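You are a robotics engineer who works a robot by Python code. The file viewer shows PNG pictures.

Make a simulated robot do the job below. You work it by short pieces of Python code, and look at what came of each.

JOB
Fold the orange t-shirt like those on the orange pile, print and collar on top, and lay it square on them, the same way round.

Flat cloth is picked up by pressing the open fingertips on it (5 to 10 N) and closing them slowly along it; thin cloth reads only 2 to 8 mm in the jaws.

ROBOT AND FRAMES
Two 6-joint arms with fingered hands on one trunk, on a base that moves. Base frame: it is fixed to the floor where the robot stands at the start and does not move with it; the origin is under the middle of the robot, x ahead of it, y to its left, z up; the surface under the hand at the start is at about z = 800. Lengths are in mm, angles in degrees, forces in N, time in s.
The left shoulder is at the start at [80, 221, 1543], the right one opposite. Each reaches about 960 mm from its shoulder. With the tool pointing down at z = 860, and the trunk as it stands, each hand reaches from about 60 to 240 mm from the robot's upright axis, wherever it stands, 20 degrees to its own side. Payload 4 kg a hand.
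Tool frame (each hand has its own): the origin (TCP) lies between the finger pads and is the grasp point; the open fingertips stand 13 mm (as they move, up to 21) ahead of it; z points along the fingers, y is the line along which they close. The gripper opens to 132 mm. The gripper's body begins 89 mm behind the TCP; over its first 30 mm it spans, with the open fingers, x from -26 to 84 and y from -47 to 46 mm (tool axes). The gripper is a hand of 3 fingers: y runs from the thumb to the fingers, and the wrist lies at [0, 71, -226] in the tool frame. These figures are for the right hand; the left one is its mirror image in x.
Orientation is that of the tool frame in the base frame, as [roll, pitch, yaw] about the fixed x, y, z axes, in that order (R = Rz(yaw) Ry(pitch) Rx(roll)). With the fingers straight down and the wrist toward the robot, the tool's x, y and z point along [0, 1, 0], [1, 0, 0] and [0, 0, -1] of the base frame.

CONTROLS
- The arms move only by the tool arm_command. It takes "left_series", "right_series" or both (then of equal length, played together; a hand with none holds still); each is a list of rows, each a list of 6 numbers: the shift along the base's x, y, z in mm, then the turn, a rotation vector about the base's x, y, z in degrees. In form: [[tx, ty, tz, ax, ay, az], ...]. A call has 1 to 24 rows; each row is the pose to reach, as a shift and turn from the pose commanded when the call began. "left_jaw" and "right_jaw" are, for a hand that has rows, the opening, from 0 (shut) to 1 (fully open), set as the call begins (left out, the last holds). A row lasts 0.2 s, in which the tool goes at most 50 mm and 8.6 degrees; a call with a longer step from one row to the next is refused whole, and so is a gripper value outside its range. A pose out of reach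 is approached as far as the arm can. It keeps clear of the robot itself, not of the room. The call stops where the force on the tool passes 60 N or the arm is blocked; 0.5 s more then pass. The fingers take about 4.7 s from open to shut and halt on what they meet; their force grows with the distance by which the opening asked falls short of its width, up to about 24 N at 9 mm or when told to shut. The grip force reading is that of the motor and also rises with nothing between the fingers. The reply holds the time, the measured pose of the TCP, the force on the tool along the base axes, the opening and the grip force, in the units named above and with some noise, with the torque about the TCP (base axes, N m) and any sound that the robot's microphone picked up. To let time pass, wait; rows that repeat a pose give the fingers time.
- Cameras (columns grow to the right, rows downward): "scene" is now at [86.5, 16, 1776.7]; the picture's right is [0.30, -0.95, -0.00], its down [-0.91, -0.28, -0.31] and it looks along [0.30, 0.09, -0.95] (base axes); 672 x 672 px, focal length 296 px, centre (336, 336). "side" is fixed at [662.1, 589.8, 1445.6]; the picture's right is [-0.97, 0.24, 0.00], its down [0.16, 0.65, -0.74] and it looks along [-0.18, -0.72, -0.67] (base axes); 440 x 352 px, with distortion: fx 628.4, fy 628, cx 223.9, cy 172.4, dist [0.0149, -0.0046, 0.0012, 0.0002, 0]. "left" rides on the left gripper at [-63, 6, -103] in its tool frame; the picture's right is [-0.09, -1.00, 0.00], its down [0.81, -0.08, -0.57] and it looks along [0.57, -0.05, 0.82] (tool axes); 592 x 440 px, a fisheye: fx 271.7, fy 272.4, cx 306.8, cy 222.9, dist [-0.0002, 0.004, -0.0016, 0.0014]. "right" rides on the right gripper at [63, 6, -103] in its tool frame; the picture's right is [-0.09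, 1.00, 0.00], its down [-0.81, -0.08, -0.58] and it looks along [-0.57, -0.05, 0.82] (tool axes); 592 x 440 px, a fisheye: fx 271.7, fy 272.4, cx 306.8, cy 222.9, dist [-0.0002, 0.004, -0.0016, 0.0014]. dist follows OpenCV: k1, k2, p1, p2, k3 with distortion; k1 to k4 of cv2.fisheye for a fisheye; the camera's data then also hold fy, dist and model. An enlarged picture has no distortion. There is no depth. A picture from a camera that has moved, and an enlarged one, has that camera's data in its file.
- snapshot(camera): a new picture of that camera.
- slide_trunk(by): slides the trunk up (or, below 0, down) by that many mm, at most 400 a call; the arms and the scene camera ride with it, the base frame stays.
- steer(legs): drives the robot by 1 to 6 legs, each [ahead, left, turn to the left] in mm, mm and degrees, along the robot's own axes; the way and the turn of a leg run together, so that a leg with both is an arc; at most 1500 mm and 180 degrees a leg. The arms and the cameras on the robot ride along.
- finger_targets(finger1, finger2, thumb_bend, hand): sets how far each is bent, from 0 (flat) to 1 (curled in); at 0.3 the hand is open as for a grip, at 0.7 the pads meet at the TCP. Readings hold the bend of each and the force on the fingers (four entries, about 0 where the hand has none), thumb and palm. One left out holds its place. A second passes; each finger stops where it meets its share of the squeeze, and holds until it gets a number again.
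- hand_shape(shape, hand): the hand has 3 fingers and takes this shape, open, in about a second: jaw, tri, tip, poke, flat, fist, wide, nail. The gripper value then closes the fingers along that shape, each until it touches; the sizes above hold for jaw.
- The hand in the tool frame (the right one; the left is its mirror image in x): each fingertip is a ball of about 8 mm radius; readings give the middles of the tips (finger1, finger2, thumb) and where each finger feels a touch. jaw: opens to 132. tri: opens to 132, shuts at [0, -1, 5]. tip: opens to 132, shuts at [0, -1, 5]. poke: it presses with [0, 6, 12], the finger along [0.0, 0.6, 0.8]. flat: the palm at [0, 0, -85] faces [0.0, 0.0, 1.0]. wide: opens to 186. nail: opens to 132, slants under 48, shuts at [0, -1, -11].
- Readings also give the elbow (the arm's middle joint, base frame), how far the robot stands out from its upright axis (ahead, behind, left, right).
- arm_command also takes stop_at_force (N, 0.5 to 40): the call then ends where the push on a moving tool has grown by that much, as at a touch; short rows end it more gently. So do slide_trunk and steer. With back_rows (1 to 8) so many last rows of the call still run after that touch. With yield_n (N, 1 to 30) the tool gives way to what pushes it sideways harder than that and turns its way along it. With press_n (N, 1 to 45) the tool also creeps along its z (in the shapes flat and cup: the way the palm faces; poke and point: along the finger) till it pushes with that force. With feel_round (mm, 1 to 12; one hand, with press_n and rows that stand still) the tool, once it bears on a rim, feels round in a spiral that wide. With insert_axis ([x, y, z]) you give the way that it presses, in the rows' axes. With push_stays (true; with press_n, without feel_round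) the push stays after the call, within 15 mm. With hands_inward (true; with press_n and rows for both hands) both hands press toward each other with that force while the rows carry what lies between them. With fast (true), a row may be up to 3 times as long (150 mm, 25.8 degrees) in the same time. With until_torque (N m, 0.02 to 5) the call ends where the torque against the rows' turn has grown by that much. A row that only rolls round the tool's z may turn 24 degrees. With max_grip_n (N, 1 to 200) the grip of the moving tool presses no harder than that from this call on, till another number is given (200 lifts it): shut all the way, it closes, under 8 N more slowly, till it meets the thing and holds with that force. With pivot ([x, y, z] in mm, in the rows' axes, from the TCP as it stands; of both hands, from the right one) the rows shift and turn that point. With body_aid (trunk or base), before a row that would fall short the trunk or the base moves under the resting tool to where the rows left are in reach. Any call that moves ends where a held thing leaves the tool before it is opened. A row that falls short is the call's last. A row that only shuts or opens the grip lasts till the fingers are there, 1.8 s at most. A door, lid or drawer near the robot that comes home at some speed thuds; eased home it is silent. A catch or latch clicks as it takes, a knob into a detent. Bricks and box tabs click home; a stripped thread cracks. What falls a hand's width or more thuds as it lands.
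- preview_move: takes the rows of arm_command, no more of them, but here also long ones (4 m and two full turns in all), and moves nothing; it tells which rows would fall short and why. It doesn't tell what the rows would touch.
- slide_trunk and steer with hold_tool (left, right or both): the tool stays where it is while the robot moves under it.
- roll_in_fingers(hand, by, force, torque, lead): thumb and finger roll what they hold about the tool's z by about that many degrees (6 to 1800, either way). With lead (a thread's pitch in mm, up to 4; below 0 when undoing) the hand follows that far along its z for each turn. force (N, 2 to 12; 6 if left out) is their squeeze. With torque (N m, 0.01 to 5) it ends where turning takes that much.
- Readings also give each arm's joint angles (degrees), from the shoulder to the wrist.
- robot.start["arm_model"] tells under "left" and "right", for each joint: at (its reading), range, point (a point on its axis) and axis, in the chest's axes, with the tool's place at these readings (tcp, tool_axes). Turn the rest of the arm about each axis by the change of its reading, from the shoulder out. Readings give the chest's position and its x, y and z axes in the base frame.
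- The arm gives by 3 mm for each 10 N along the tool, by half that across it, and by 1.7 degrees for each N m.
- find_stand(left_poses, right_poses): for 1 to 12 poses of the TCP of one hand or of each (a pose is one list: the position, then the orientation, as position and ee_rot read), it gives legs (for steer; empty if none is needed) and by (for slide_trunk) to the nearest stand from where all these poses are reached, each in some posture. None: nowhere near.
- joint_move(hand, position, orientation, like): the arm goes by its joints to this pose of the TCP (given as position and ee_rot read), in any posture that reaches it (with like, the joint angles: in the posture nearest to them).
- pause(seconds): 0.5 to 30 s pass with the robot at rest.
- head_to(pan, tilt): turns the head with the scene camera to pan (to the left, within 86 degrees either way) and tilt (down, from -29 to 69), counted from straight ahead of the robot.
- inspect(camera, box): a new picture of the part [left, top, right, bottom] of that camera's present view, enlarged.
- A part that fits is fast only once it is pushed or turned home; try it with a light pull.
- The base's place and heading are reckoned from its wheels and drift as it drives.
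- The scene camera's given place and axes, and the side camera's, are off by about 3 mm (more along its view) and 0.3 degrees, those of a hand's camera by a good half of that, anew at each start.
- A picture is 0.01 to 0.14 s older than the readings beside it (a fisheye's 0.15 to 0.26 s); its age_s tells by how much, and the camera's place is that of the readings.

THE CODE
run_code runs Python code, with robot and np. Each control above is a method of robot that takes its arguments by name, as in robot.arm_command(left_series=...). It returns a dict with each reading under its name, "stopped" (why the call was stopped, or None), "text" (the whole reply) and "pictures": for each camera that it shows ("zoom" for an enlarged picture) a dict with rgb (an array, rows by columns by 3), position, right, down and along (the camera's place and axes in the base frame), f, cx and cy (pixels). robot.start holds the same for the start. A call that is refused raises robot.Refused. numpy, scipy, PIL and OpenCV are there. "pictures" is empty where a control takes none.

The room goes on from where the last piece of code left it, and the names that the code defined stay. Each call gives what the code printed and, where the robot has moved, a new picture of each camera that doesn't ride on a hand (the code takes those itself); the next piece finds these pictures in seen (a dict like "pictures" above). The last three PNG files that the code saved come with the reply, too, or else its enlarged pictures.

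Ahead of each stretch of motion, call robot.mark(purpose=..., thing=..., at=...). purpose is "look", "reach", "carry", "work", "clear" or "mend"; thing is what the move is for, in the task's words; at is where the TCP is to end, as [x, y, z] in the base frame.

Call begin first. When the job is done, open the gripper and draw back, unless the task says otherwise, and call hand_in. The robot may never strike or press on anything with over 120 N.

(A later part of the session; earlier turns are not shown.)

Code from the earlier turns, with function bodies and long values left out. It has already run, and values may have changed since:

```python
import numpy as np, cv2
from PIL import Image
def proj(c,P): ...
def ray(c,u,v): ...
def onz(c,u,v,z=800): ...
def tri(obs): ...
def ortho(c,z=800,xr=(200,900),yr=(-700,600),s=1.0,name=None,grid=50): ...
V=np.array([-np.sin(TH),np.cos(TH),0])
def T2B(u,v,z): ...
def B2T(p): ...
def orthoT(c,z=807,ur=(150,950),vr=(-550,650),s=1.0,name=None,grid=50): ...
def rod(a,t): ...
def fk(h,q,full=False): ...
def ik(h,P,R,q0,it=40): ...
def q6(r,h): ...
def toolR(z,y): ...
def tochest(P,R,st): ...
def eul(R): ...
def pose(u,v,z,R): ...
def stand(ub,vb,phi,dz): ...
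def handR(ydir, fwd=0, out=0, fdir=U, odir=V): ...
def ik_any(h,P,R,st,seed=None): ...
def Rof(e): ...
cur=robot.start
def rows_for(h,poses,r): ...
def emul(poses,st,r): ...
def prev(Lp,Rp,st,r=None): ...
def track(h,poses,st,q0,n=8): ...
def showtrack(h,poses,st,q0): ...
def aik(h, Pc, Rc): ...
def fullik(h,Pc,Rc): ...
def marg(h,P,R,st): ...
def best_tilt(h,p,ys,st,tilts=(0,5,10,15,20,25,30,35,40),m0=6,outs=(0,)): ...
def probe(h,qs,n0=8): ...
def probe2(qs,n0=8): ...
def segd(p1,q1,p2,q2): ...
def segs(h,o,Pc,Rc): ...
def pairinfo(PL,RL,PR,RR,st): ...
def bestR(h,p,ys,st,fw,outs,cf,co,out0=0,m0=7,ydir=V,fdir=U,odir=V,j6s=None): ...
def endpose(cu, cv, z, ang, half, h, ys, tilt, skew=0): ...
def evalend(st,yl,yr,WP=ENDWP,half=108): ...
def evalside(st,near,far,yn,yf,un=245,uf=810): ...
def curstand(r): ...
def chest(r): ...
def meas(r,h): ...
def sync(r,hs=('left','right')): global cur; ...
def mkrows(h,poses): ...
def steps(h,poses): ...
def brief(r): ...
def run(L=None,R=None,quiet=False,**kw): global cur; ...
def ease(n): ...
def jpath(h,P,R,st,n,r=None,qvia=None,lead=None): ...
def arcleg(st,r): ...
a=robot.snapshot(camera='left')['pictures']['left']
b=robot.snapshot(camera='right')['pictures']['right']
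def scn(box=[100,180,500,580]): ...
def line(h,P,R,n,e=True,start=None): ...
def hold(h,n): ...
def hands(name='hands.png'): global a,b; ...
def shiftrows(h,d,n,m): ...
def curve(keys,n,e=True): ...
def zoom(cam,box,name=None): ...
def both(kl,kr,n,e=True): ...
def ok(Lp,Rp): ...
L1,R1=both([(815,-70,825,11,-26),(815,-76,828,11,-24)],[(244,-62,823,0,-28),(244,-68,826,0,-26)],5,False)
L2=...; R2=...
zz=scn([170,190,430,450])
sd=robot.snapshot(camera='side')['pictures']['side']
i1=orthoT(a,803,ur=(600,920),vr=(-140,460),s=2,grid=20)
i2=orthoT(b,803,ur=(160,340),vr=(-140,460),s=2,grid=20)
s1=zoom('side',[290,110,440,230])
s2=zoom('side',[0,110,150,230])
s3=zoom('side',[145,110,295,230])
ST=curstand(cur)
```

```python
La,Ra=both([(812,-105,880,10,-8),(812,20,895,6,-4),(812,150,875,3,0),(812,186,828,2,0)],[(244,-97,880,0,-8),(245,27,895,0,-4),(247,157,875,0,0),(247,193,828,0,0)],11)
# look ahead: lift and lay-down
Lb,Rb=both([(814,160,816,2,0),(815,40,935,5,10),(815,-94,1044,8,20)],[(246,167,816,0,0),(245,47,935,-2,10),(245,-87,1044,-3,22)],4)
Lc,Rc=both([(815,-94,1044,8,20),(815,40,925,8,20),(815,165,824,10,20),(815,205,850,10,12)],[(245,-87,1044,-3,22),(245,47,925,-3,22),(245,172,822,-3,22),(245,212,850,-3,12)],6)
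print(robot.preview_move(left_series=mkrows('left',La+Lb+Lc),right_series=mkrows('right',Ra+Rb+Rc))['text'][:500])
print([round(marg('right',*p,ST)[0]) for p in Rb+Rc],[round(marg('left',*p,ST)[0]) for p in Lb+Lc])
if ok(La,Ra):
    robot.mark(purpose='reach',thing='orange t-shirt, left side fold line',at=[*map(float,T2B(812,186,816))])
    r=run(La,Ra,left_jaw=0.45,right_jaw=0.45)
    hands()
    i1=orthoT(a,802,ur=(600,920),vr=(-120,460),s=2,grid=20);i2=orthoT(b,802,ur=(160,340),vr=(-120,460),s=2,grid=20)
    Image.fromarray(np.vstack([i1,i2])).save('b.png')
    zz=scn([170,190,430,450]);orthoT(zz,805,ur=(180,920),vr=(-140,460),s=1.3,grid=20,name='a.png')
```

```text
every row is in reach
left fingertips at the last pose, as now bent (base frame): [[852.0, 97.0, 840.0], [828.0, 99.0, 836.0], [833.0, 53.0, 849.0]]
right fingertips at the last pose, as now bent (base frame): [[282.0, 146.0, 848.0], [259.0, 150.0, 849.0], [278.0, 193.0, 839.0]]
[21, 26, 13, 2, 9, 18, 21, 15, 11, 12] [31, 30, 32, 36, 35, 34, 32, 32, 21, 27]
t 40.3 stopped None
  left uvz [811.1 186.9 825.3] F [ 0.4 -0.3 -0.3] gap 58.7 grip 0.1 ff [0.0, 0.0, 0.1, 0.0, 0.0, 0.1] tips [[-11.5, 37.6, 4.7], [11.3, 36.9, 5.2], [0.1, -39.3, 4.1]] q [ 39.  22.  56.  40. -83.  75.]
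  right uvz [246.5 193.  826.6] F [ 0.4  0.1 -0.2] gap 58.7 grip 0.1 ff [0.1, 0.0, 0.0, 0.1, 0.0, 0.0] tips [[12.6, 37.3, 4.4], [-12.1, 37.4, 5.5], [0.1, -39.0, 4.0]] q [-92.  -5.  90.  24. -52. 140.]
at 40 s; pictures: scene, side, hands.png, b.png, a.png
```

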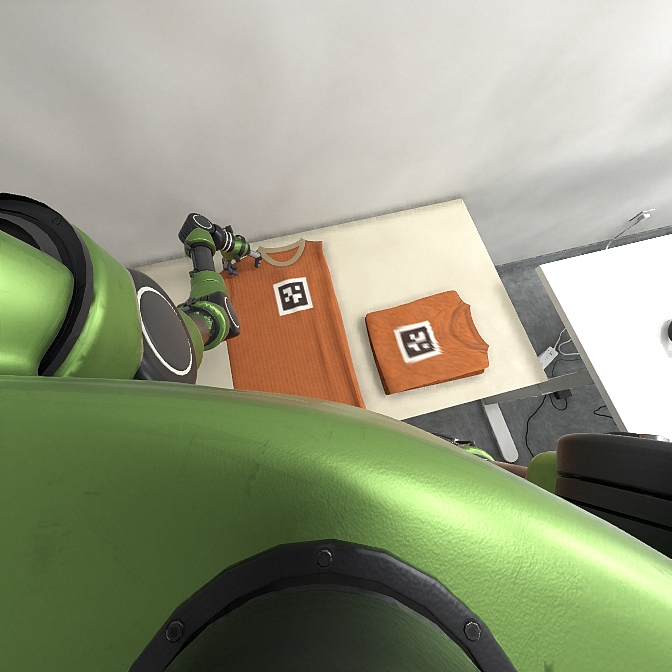

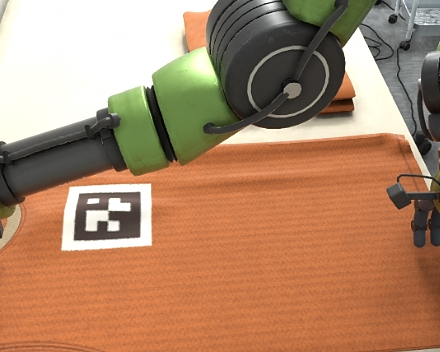

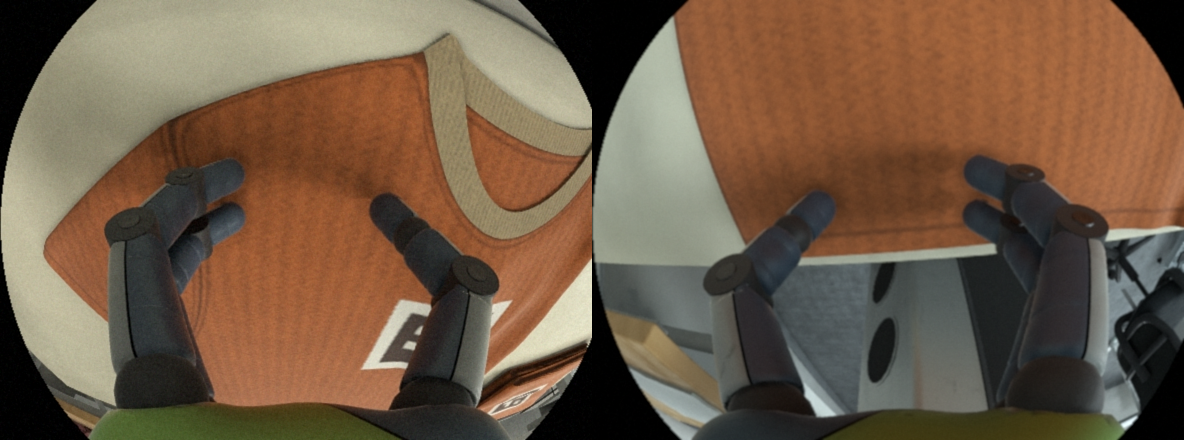

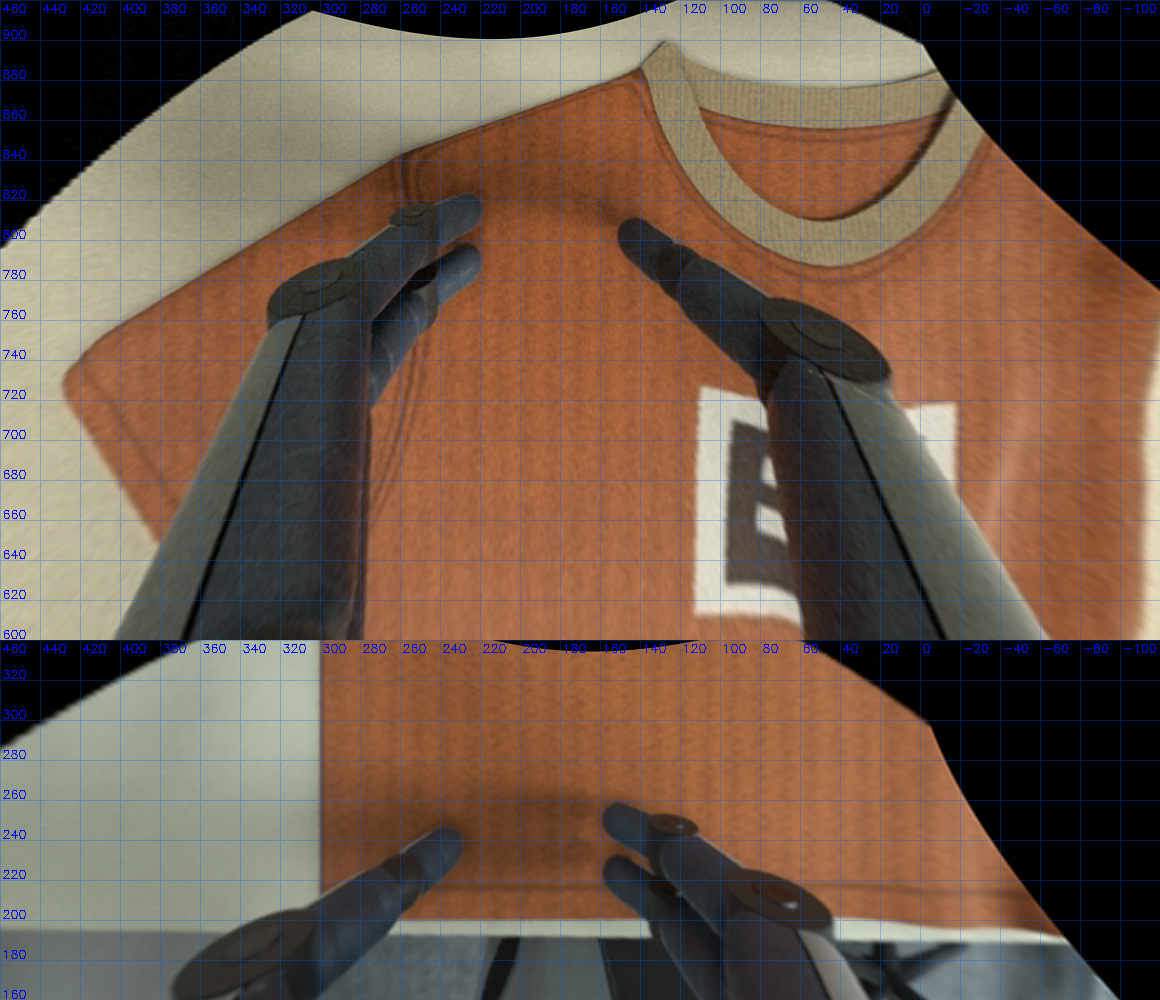

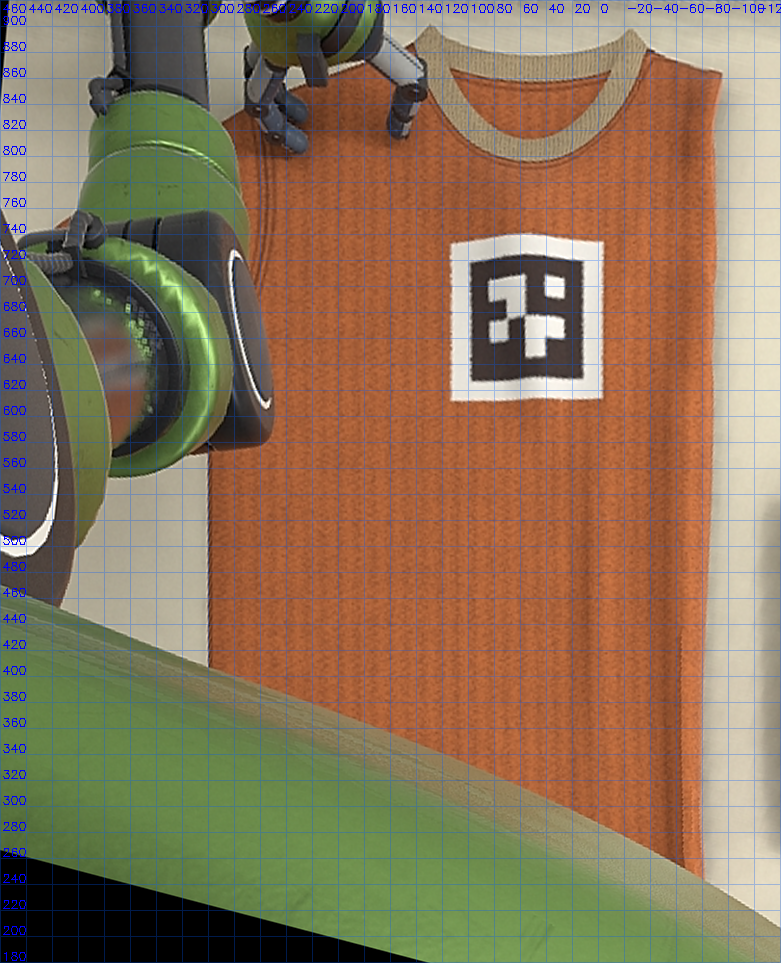

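```python
r=run(hold('left',8),hold('right',8),press_n=7)
robot.mark(purpose='work',thing='pinch the t-shirt on its left fold line',at=[*map(float,T2B(812,160,815))])
r=run(shiftrows('left',-27*V,11,4),shiftrows('right',-27*V,11,4),press_n=7,left_jaw=0,right_jaw=0)
hands()
i1=orthoT(a,802,ur=(600,920),vr=(-120,460),s=2,grid=20);i2=orthoT(b,802,ur=(160,340),vr=(-120,460),s=2,grid=20)
Image.fromarray(np.vstack([i1,i2])).save('b.png')
```

```text
t 42.2 stopped None
  left uvz [811.2 187.1 815.5] F [-0.7 -0.   8.4] gap 59.1 grip 0.0 ff [0.0, 0.0, 0.1, 0.0, 0.0, 0.0] tips [[-11.5, 37.6, 4.7], [11.3, 36.9, 5.2], [0.1, -39.3, 4.1]] q [ 39.  23.  52.  40. -82.  74.]
  right uvz [246.7 193.6 815.7] F [0.5 0.1 6.4] gap 59.1 grip 0.0 ff [0.0, 0.0, 0.1, 0.1, 0.0, 0.0] tips [[11.7, 36.6, 5.5], [-11.9, 38.8, 5.8], [0.1, -37.5, 4.1]] q [-92.  -4.  87.  25. -50. 139.]
t 45.9 stopped None
  left uvz [812.4 160.  816.2] F [-0.6 -0.1  4.7] gap 1.0 grip 23.8 ff [0.0, 0.1, 0.1, 0.0, 0.0, 0.1] tips [[-11.6, 8.7, 5.6], [11.7, 9.7, 5.3], [-0.1, -8.8, 4.4]] q [ 36.  22.  54.  41. -80.  76.]
  right uvz [247.2 166.4 815.7] F [1.3 0.7 4.4] gap 0.0 grip 24.0 ff [0.1, 0.0, 0.1, 0.0, 0.0, 0.1] tips [[11.3, 5.2, 4.4], [-12.2, 4.8, 5.1], [0.0, -9.0, 4.1]] q [-89.  -8.  91.  27. -51. 136.]
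at 46 s; pictures: scene, side, hands.png, b.png
```

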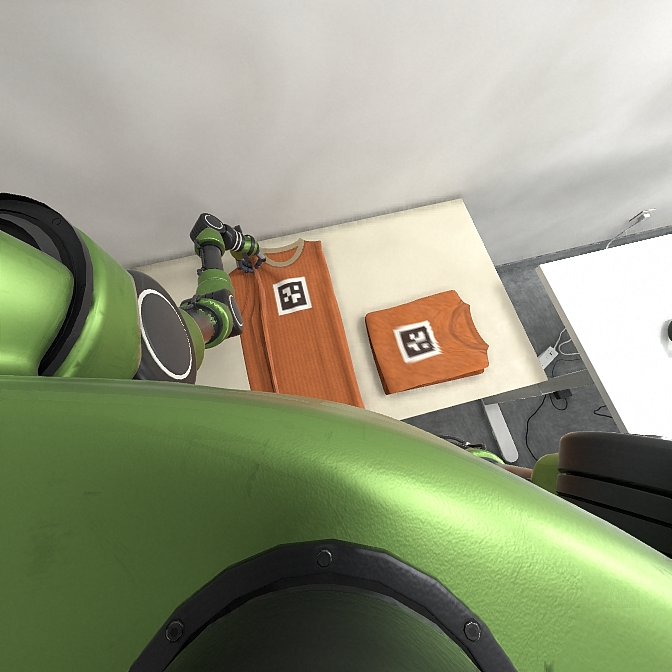

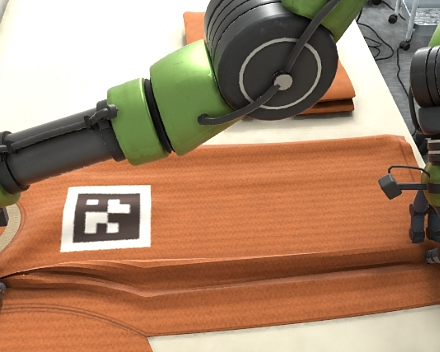

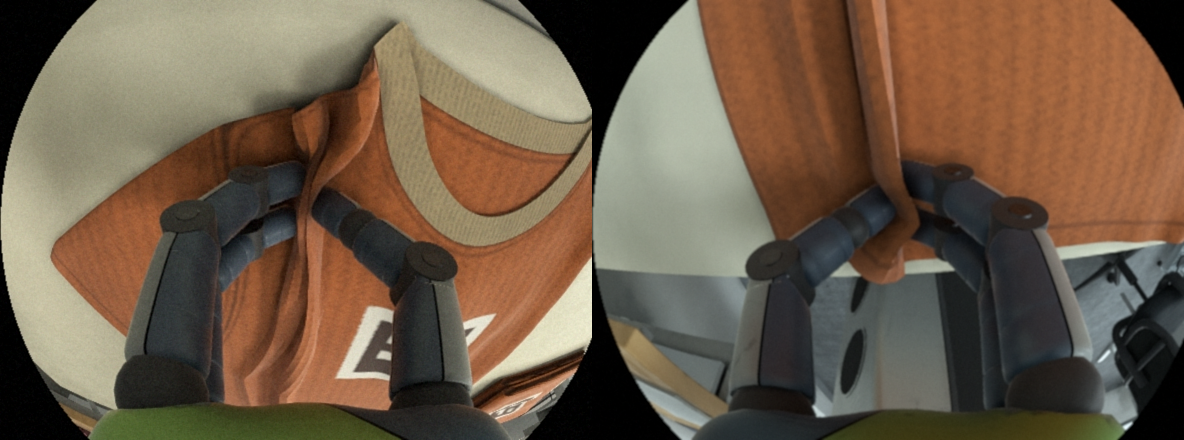

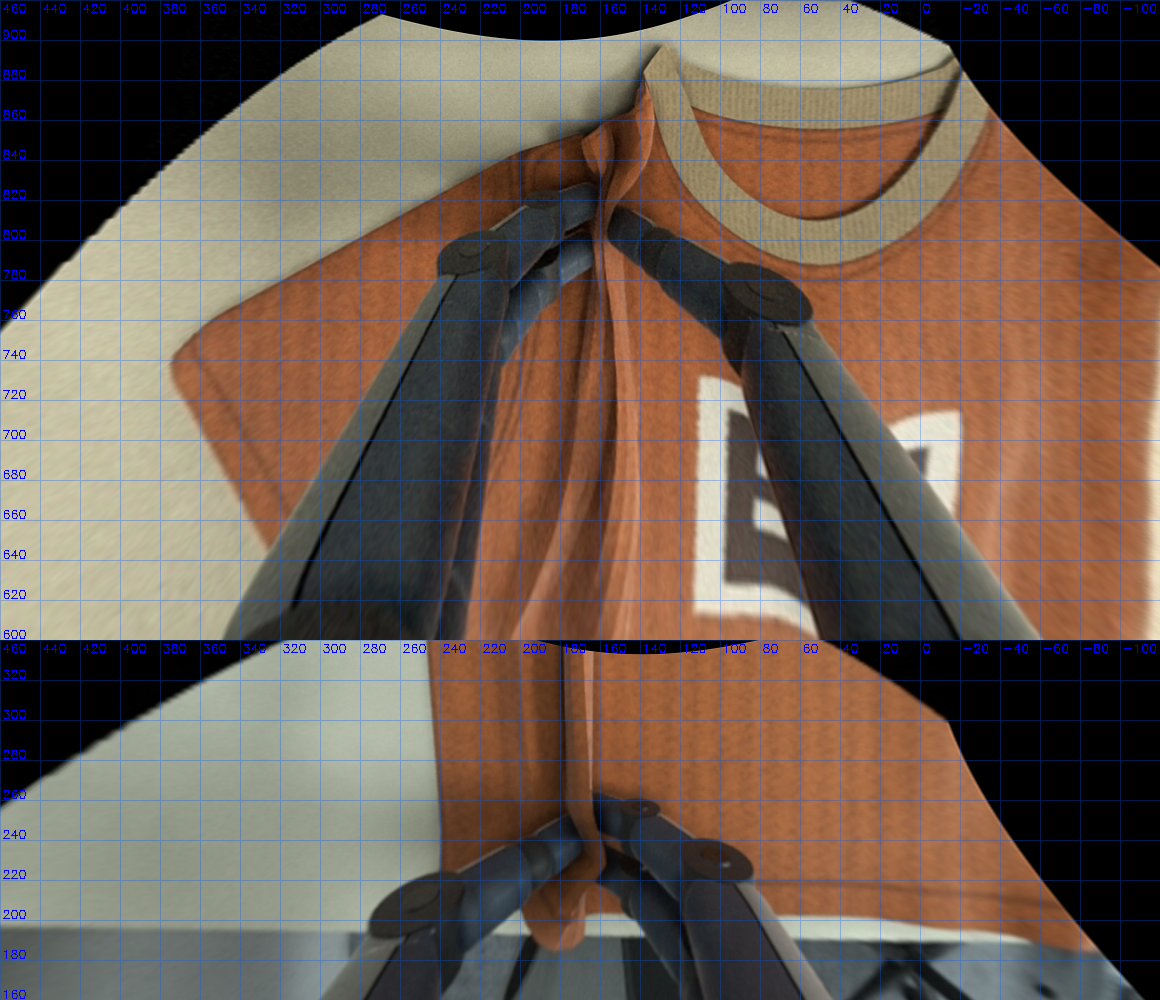

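```python
sync(cur)
Lb,Rb=both([(812.5,160,816,2,0),(814,125,870,3,3),(815,60,945,5,8),(815,-25,1015,7,15),(815,-90,1044,8,20)],[(247,166,816,0,0),(246,131,870,0,3),(245,66,945,-2,8),(245,-19,1015,-3,16),(245,-84,1044,-3,22)],16)
if ok(Lb,Rb):
    robot.mark(purpose='work',thing='fold the left side and sleeve under',at=[*map(float,Lb[-1][0])])
    r=run(Lb,Rb)
    hands()
    zz=zoom('scene',[230,190,430,420],'a.png')
    sd=robot.snapshot(camera='side')['pictures']['side'];orthoT(sd,802,ur=(180,900),vr=(-300,320),s=1.3,grid=20,name='b.png')
```

```text
t 49.7 stopped None
  left uvz [ 814.3  -90.4 1041.7] F [-0.9  1.4 -0.5] gap 1.3 grip 23.7 ff [0.1, 0.0, 0.1, 0.0, 0.0, 0.1] tips [[-11.6, 8.7, 5.6], [11.7, 9.2, 4.0], [-0.1, -8.8, 4.4]] q [ 15.  20.  89.  54. -80. 110.]
  right uvz [ 244.7  -85.1 1041.9] F [ 2.1  0.1 -0.3] gap 0.0 grip 23.9 ff [0.1, 0.1, 0.0, 0.0, 0.0, 0.0] tips [[11.3, 5.2, 4.4], [-12.2, 4.8, 5.1], [0.2, -8.4, 3.4]] q [ -63.  -21.  142.   18. -112.  130.]
at 51 s; pictures: scene, side, hands.png, a.png, b.png
```

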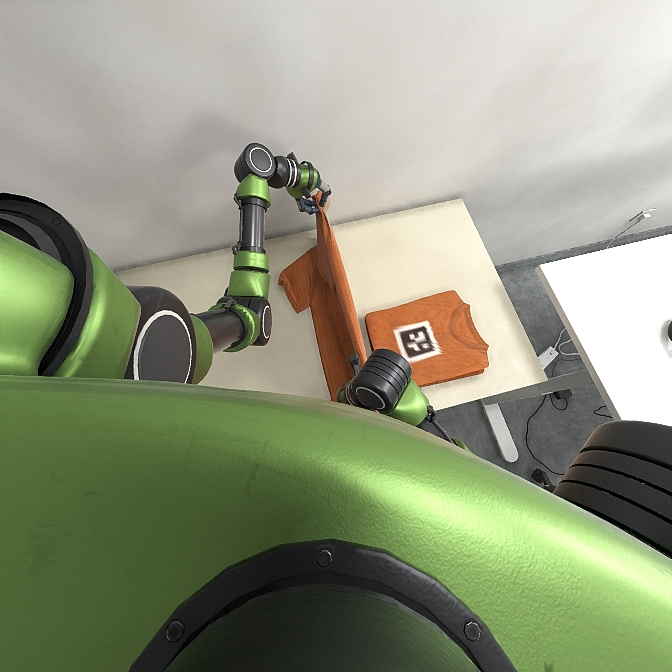

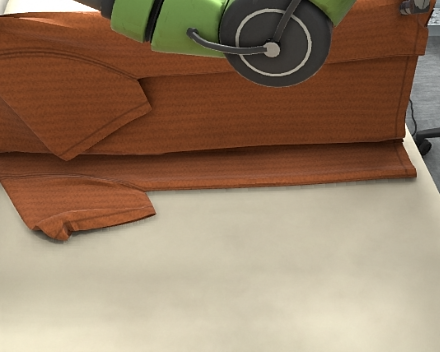

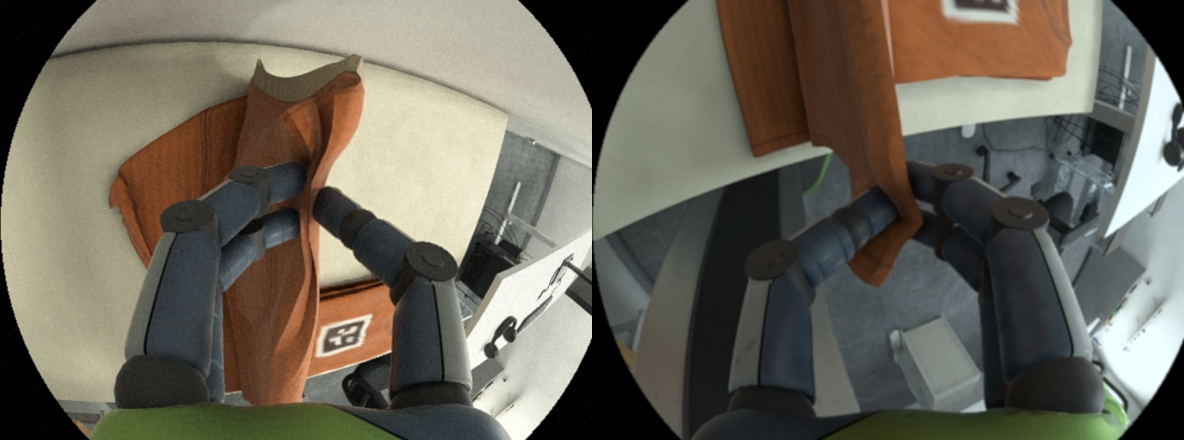

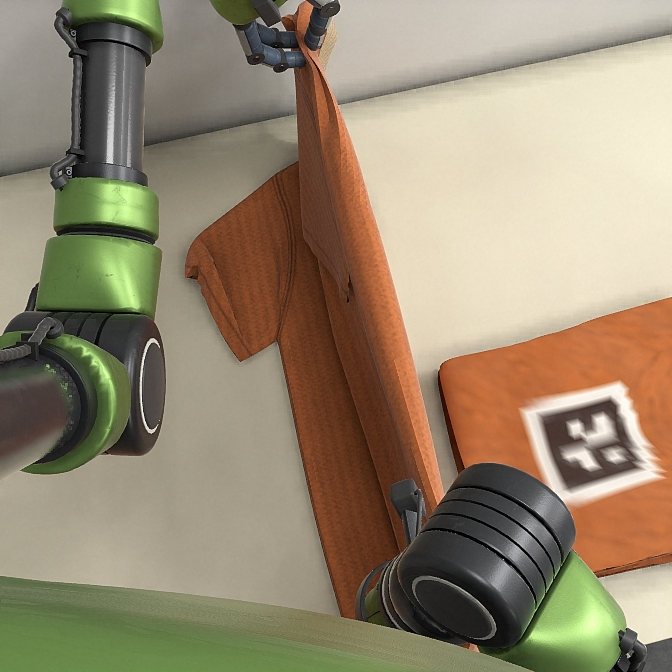

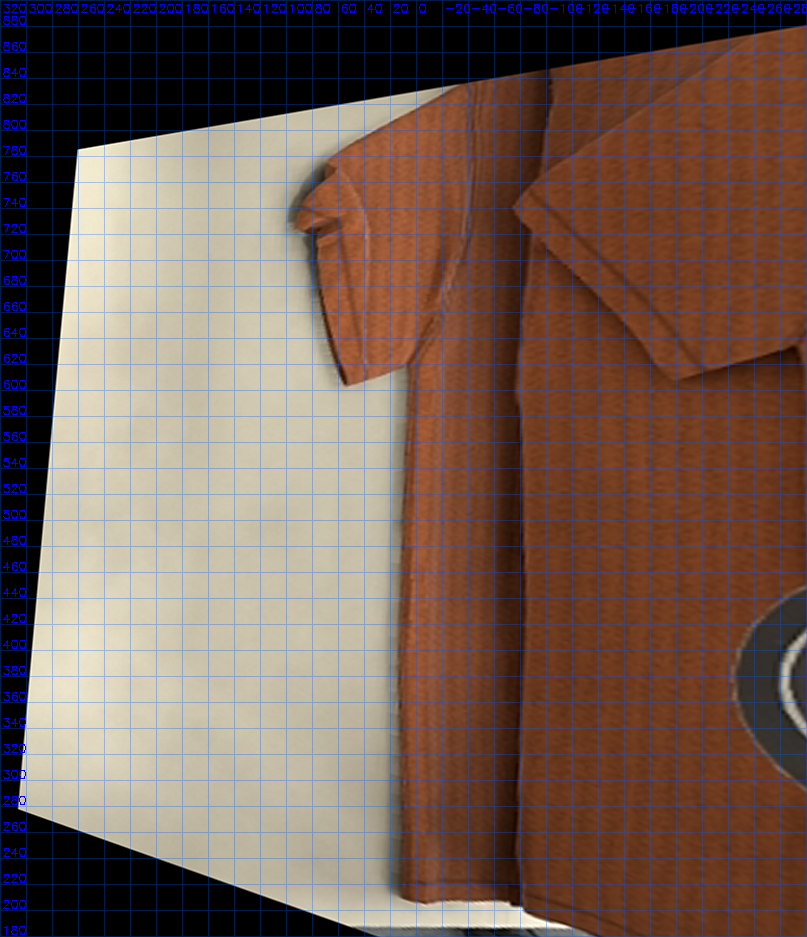

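```python
print('tip',B2T(tri([(zz,303,238),(sd,66,161)])[0]).round(0),tri([(zz,303,238),(sd,66,161)])[1])
print('under',B2T(tri([(zz,342,296),(sd,153,107)])[0]).round(0))
print('R sleeve under',B2T(tri([(zz,241,361),(sd,156,213)])[0]).round(0))
print('R armpit',B2T(tri([(zz,277,341),(sd,147,191)])[0]).round(0))
s2=zoom('side',[0,90,200,250]);s1=zoom('side',[290,40,440,190])
Image.fromarray(s2['rgb']).resize((880,704),Image.BICUBIC).save('a.png');Image.fromarray(s1['rgb']).resize((800,800),Image.BICUBIC).save('b.png')
```

```text
tip [736. -54. 817.] [np.float64(0.5825852875812033), np.float64(0.5825852875810662)]
under [603. -69. 902.]
R sleeve under [604.  53. 803.]
R armpit [617.   7. 804.]
at 55 s; pictures: a.png, b.png
```

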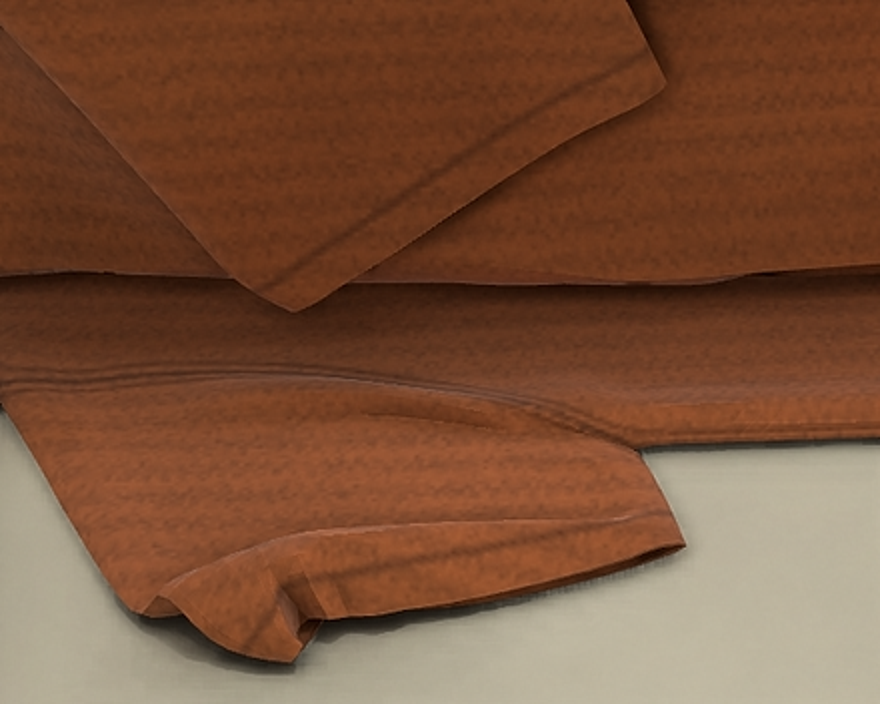

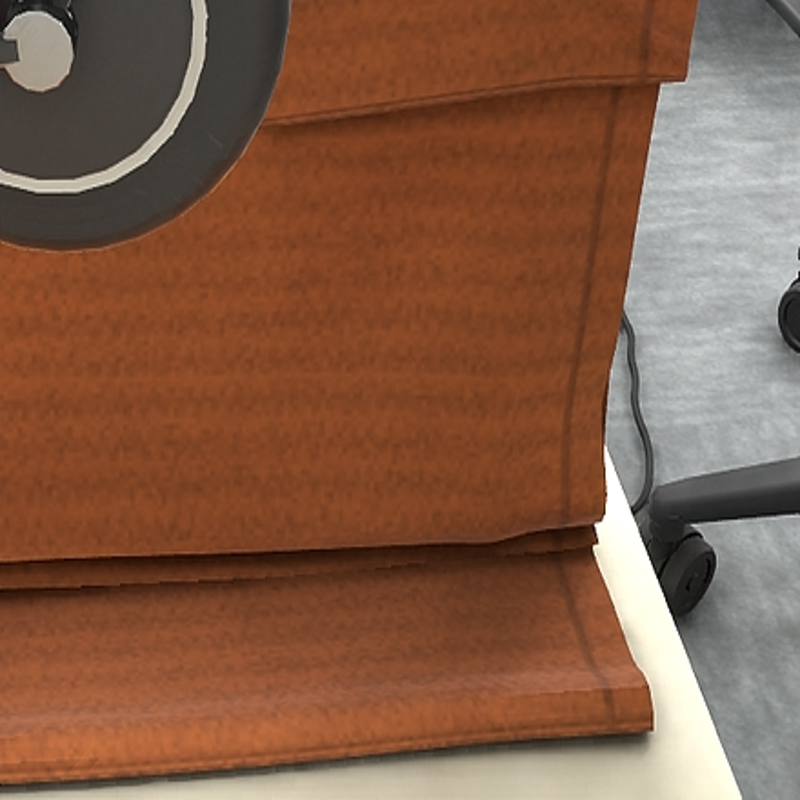

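```python
Lc,Rc=both([(815,-90,1044,8,20),(815,-42,1016,8,20),(815,30,940,8,20),(815,100,866,9,20),(815,142,834,10,21),(815,168,824,10,22)],[(245,-84,1044,-3,22),(245,-36,1016,-3,22),(245,36,940,-3,22),(245,106,866,-3,22),(245,148,833,-3,22),(245,174,822,-3,22)],22)
if ok(Lc,Rc):
    robot.mark(purpose='work',thing='fold the left side and sleeve under',at=[*map(float,Lc[-1][0])])
    r=run(Lc,Rc)
    hands()
    zz=scn([170,190,430,450]);sd=robot.snapshot(camera='side')['pictures']['side']
    Image.fromarray(np.hstack([orthoT(c,805,ur=(180,920),vr=(-160,300),s=1.4,grid=20) for c in (zz,sd)])).save('a.png')
```

```text
t 61.4 stopped None
  left uvz [813.6 167.3 821.3] F [-0.6 -0.3 -0.2] gap 1.3 grip 23.9 ff [0.1, 0.0, 0.1, 0.1, 0.1, 0.0] tips [[-11.6, 8.7, 5.6], [11.7, 9.2, 4.0], [-0.1, -8.8, 4.4]] q [ 46.  22.  46.  62. -85.  58.]
  right uvz [245.2 173.4 820.2] F [ 2.1 -1.3  2.1] gap 0.0 grip 23.9 ff [0.0, 0.0, 0.1, 0.1, 0.0, 0.1] tips [[11.3, 5.2, 4.4], [-12.2, 4.8, 5.1], [0.2, -8.4, 3.4]] q [-96.   6.  79.  11. -70. 152.]
at 61 s; pictures: scene, side, hands.png, a.png
```

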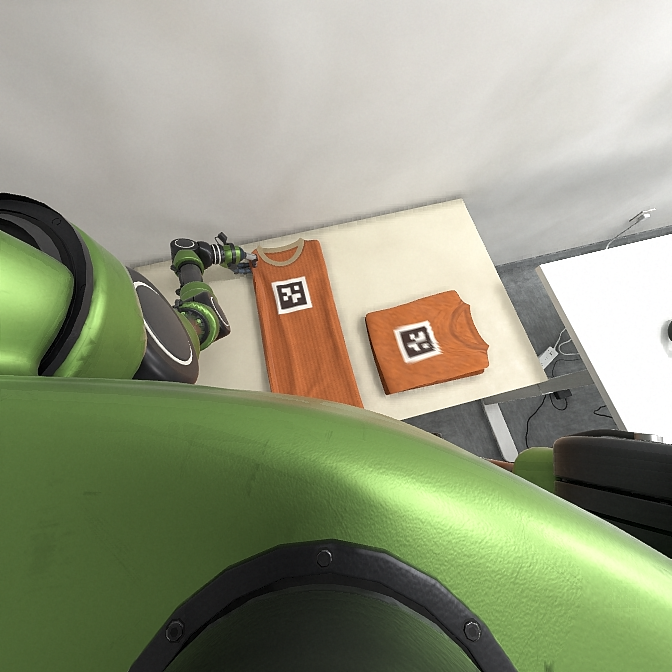

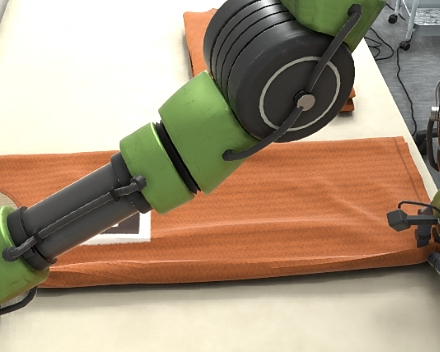

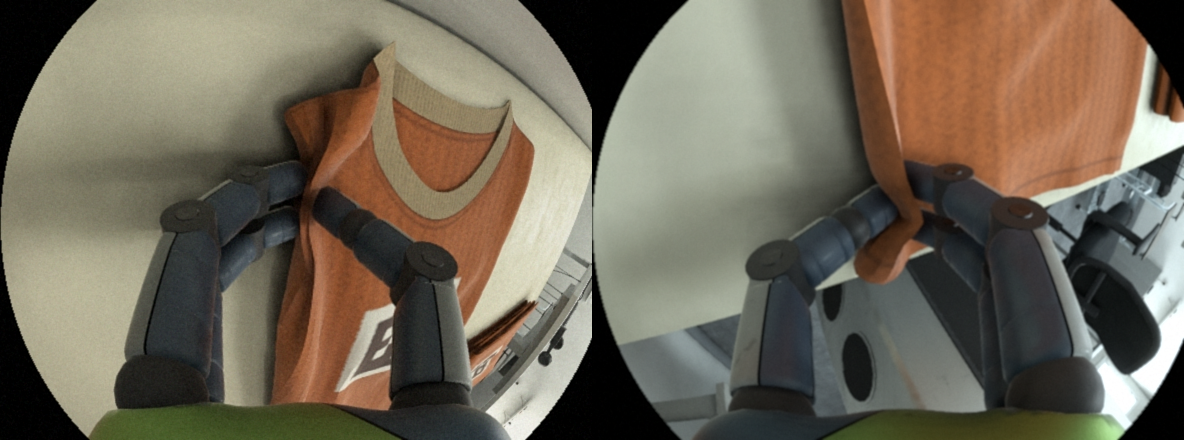

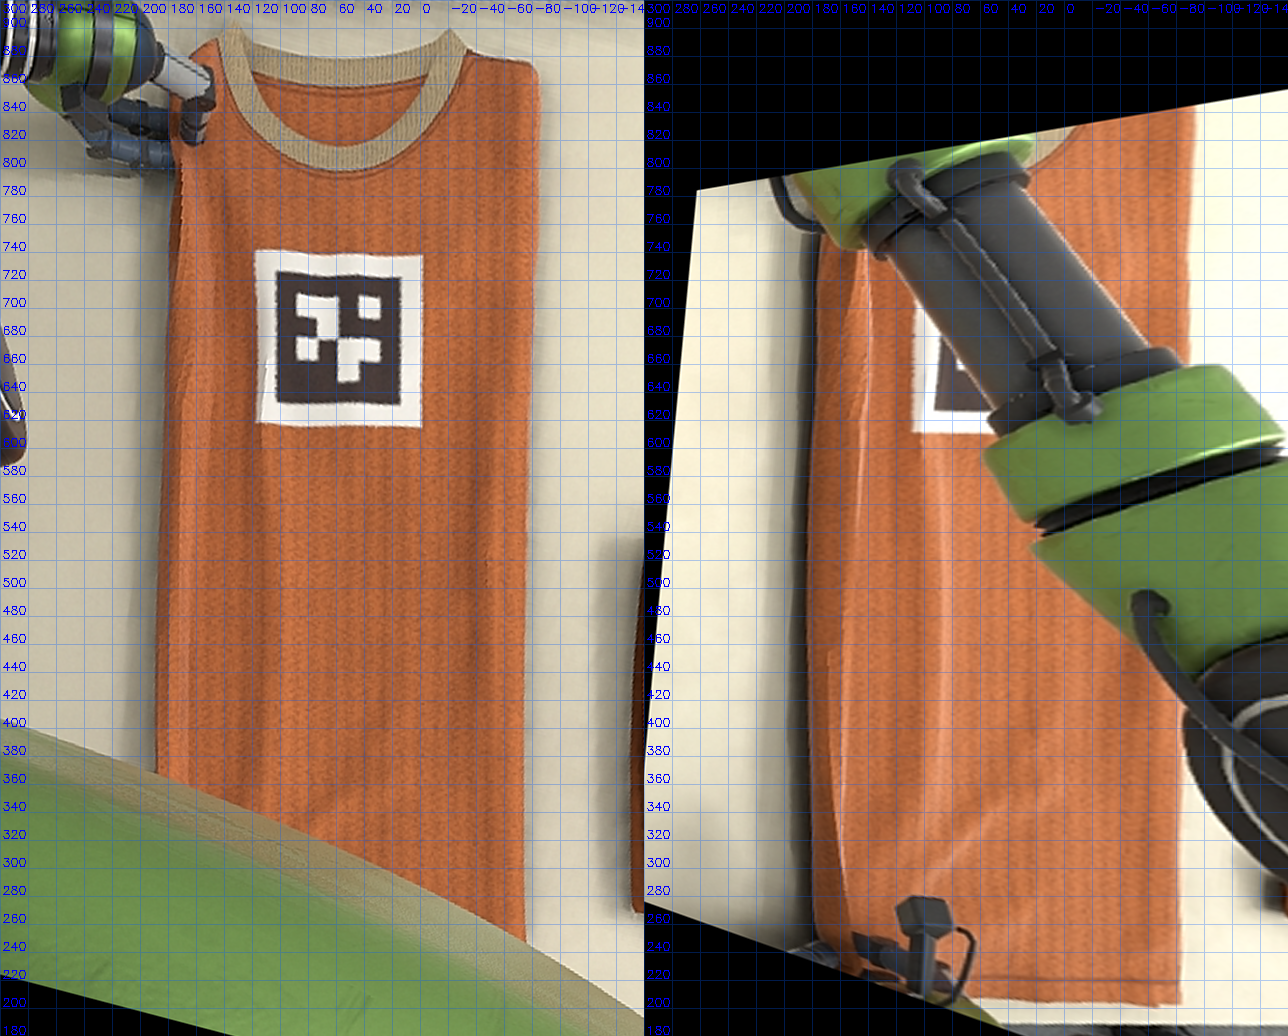

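```python
La,Ra=both([(815,168,824,10,22),(815,172,838,10,20),(815,183,836,10,20),(815,190,824,11,22)],[(245,174,822,-3,22),(245,178,837,-3,20),(245,189,835,-3,20),(245,196,823,-3,22)],7)
if ok(La,Ra):
    robot.mark(purpose='work',thing='pull the tucked left flap straight',at=[*map(float,La[-1][0])])
    r=run(La,Ra)
    L1,R1=both([(815,190,824,11,22),(815,196,827,11,20)],[(245,196,823,-3,22),(245,202,826,-3,20)],5,False)
    L2,R2=both([(815,196,827,11,20),(815,218,832,11,15),(813,230,850,10,10),(808,226,885,8,5)],[(245,202,826,-3,20),(245,224,831,-3,15),(246,236,850,-3,10),(250,232,885,-3,5)],6,False)
    if ok(L1+L2,R1+R2):
        robot.mark(purpose='clear',thing='let go of the left fold',at=[*map(float,L2[-1][0])])
        r=run(L1+L2,R1+R2,left_jaw=0.22,right_jaw=0.22)
    hands()
    zz=scn([170,190,430,450]);sd=robot.snapshot(camera='side')['pictures']['side']
    Image.fromarray(np.hstack([orthoT(c,805,ur=(180,920),vr=(-160,300),s=1.4,grid=20) for c in (zz,sd)])).save('a.png')
```

```text
t 63.8 stopped None
  left uvz [814.  190.3 821.5] F [-0.8  0.7  1.2] gap 1.3 grip 23.8 ff [0.0, 0.0, 0.0, 0.0, 0.0, 0.0] tips [[-11.6, 8.7, 5.6], [11.7, 9.2, 4.0], [-0.1, -8.8, 4.4]] q [ 49.  23.  45.  62. -86.  56.]
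  right uvz [244.5 195.4 820.8] F [ 1.9 -0.6  1.8] gap 0.0 grip 23.9 ff [0.0, 0.0, 0.1, 0.0, 0.0, 0.1] tips [[11.3, 5.2, 4.4], [-12.2, 4.8, 5.1], [0.2, -8.4, 3.4]] q [-97.   9.  75.  10. -69. 154.]
t 66.5 stopped None
  left uvz [807.  225.3 882.1] F [-0.1  0.1  0.3] gap 29.4 grip 0.0 ff [0.0, 0.0, 0.1, 0.0, 0.0, 0.0] tips [[-11.7, 22.3, 5.2], [11.3, 23.0, 5.9], [-0.2, -24.3, 3.8]] q [ 46.  16.  72.  45. -92.  74.]
  right uvz [249.3 231.6 883.1] F [ 0.3  0.1 -0.7] gap 29.0 grip 0.1 ff [0.0, 0.1, 0.0, 0.1, 0.0, 0.0] tips [[11.8, 23.0, 4.6], [-12.7, 22.2, 4.9], [-0.3, -23.4, 3.8]] q [-94.   3.  91.  20. -65. 150.]
at 67 s; pictures: scene, side, hands.png, a.png
```

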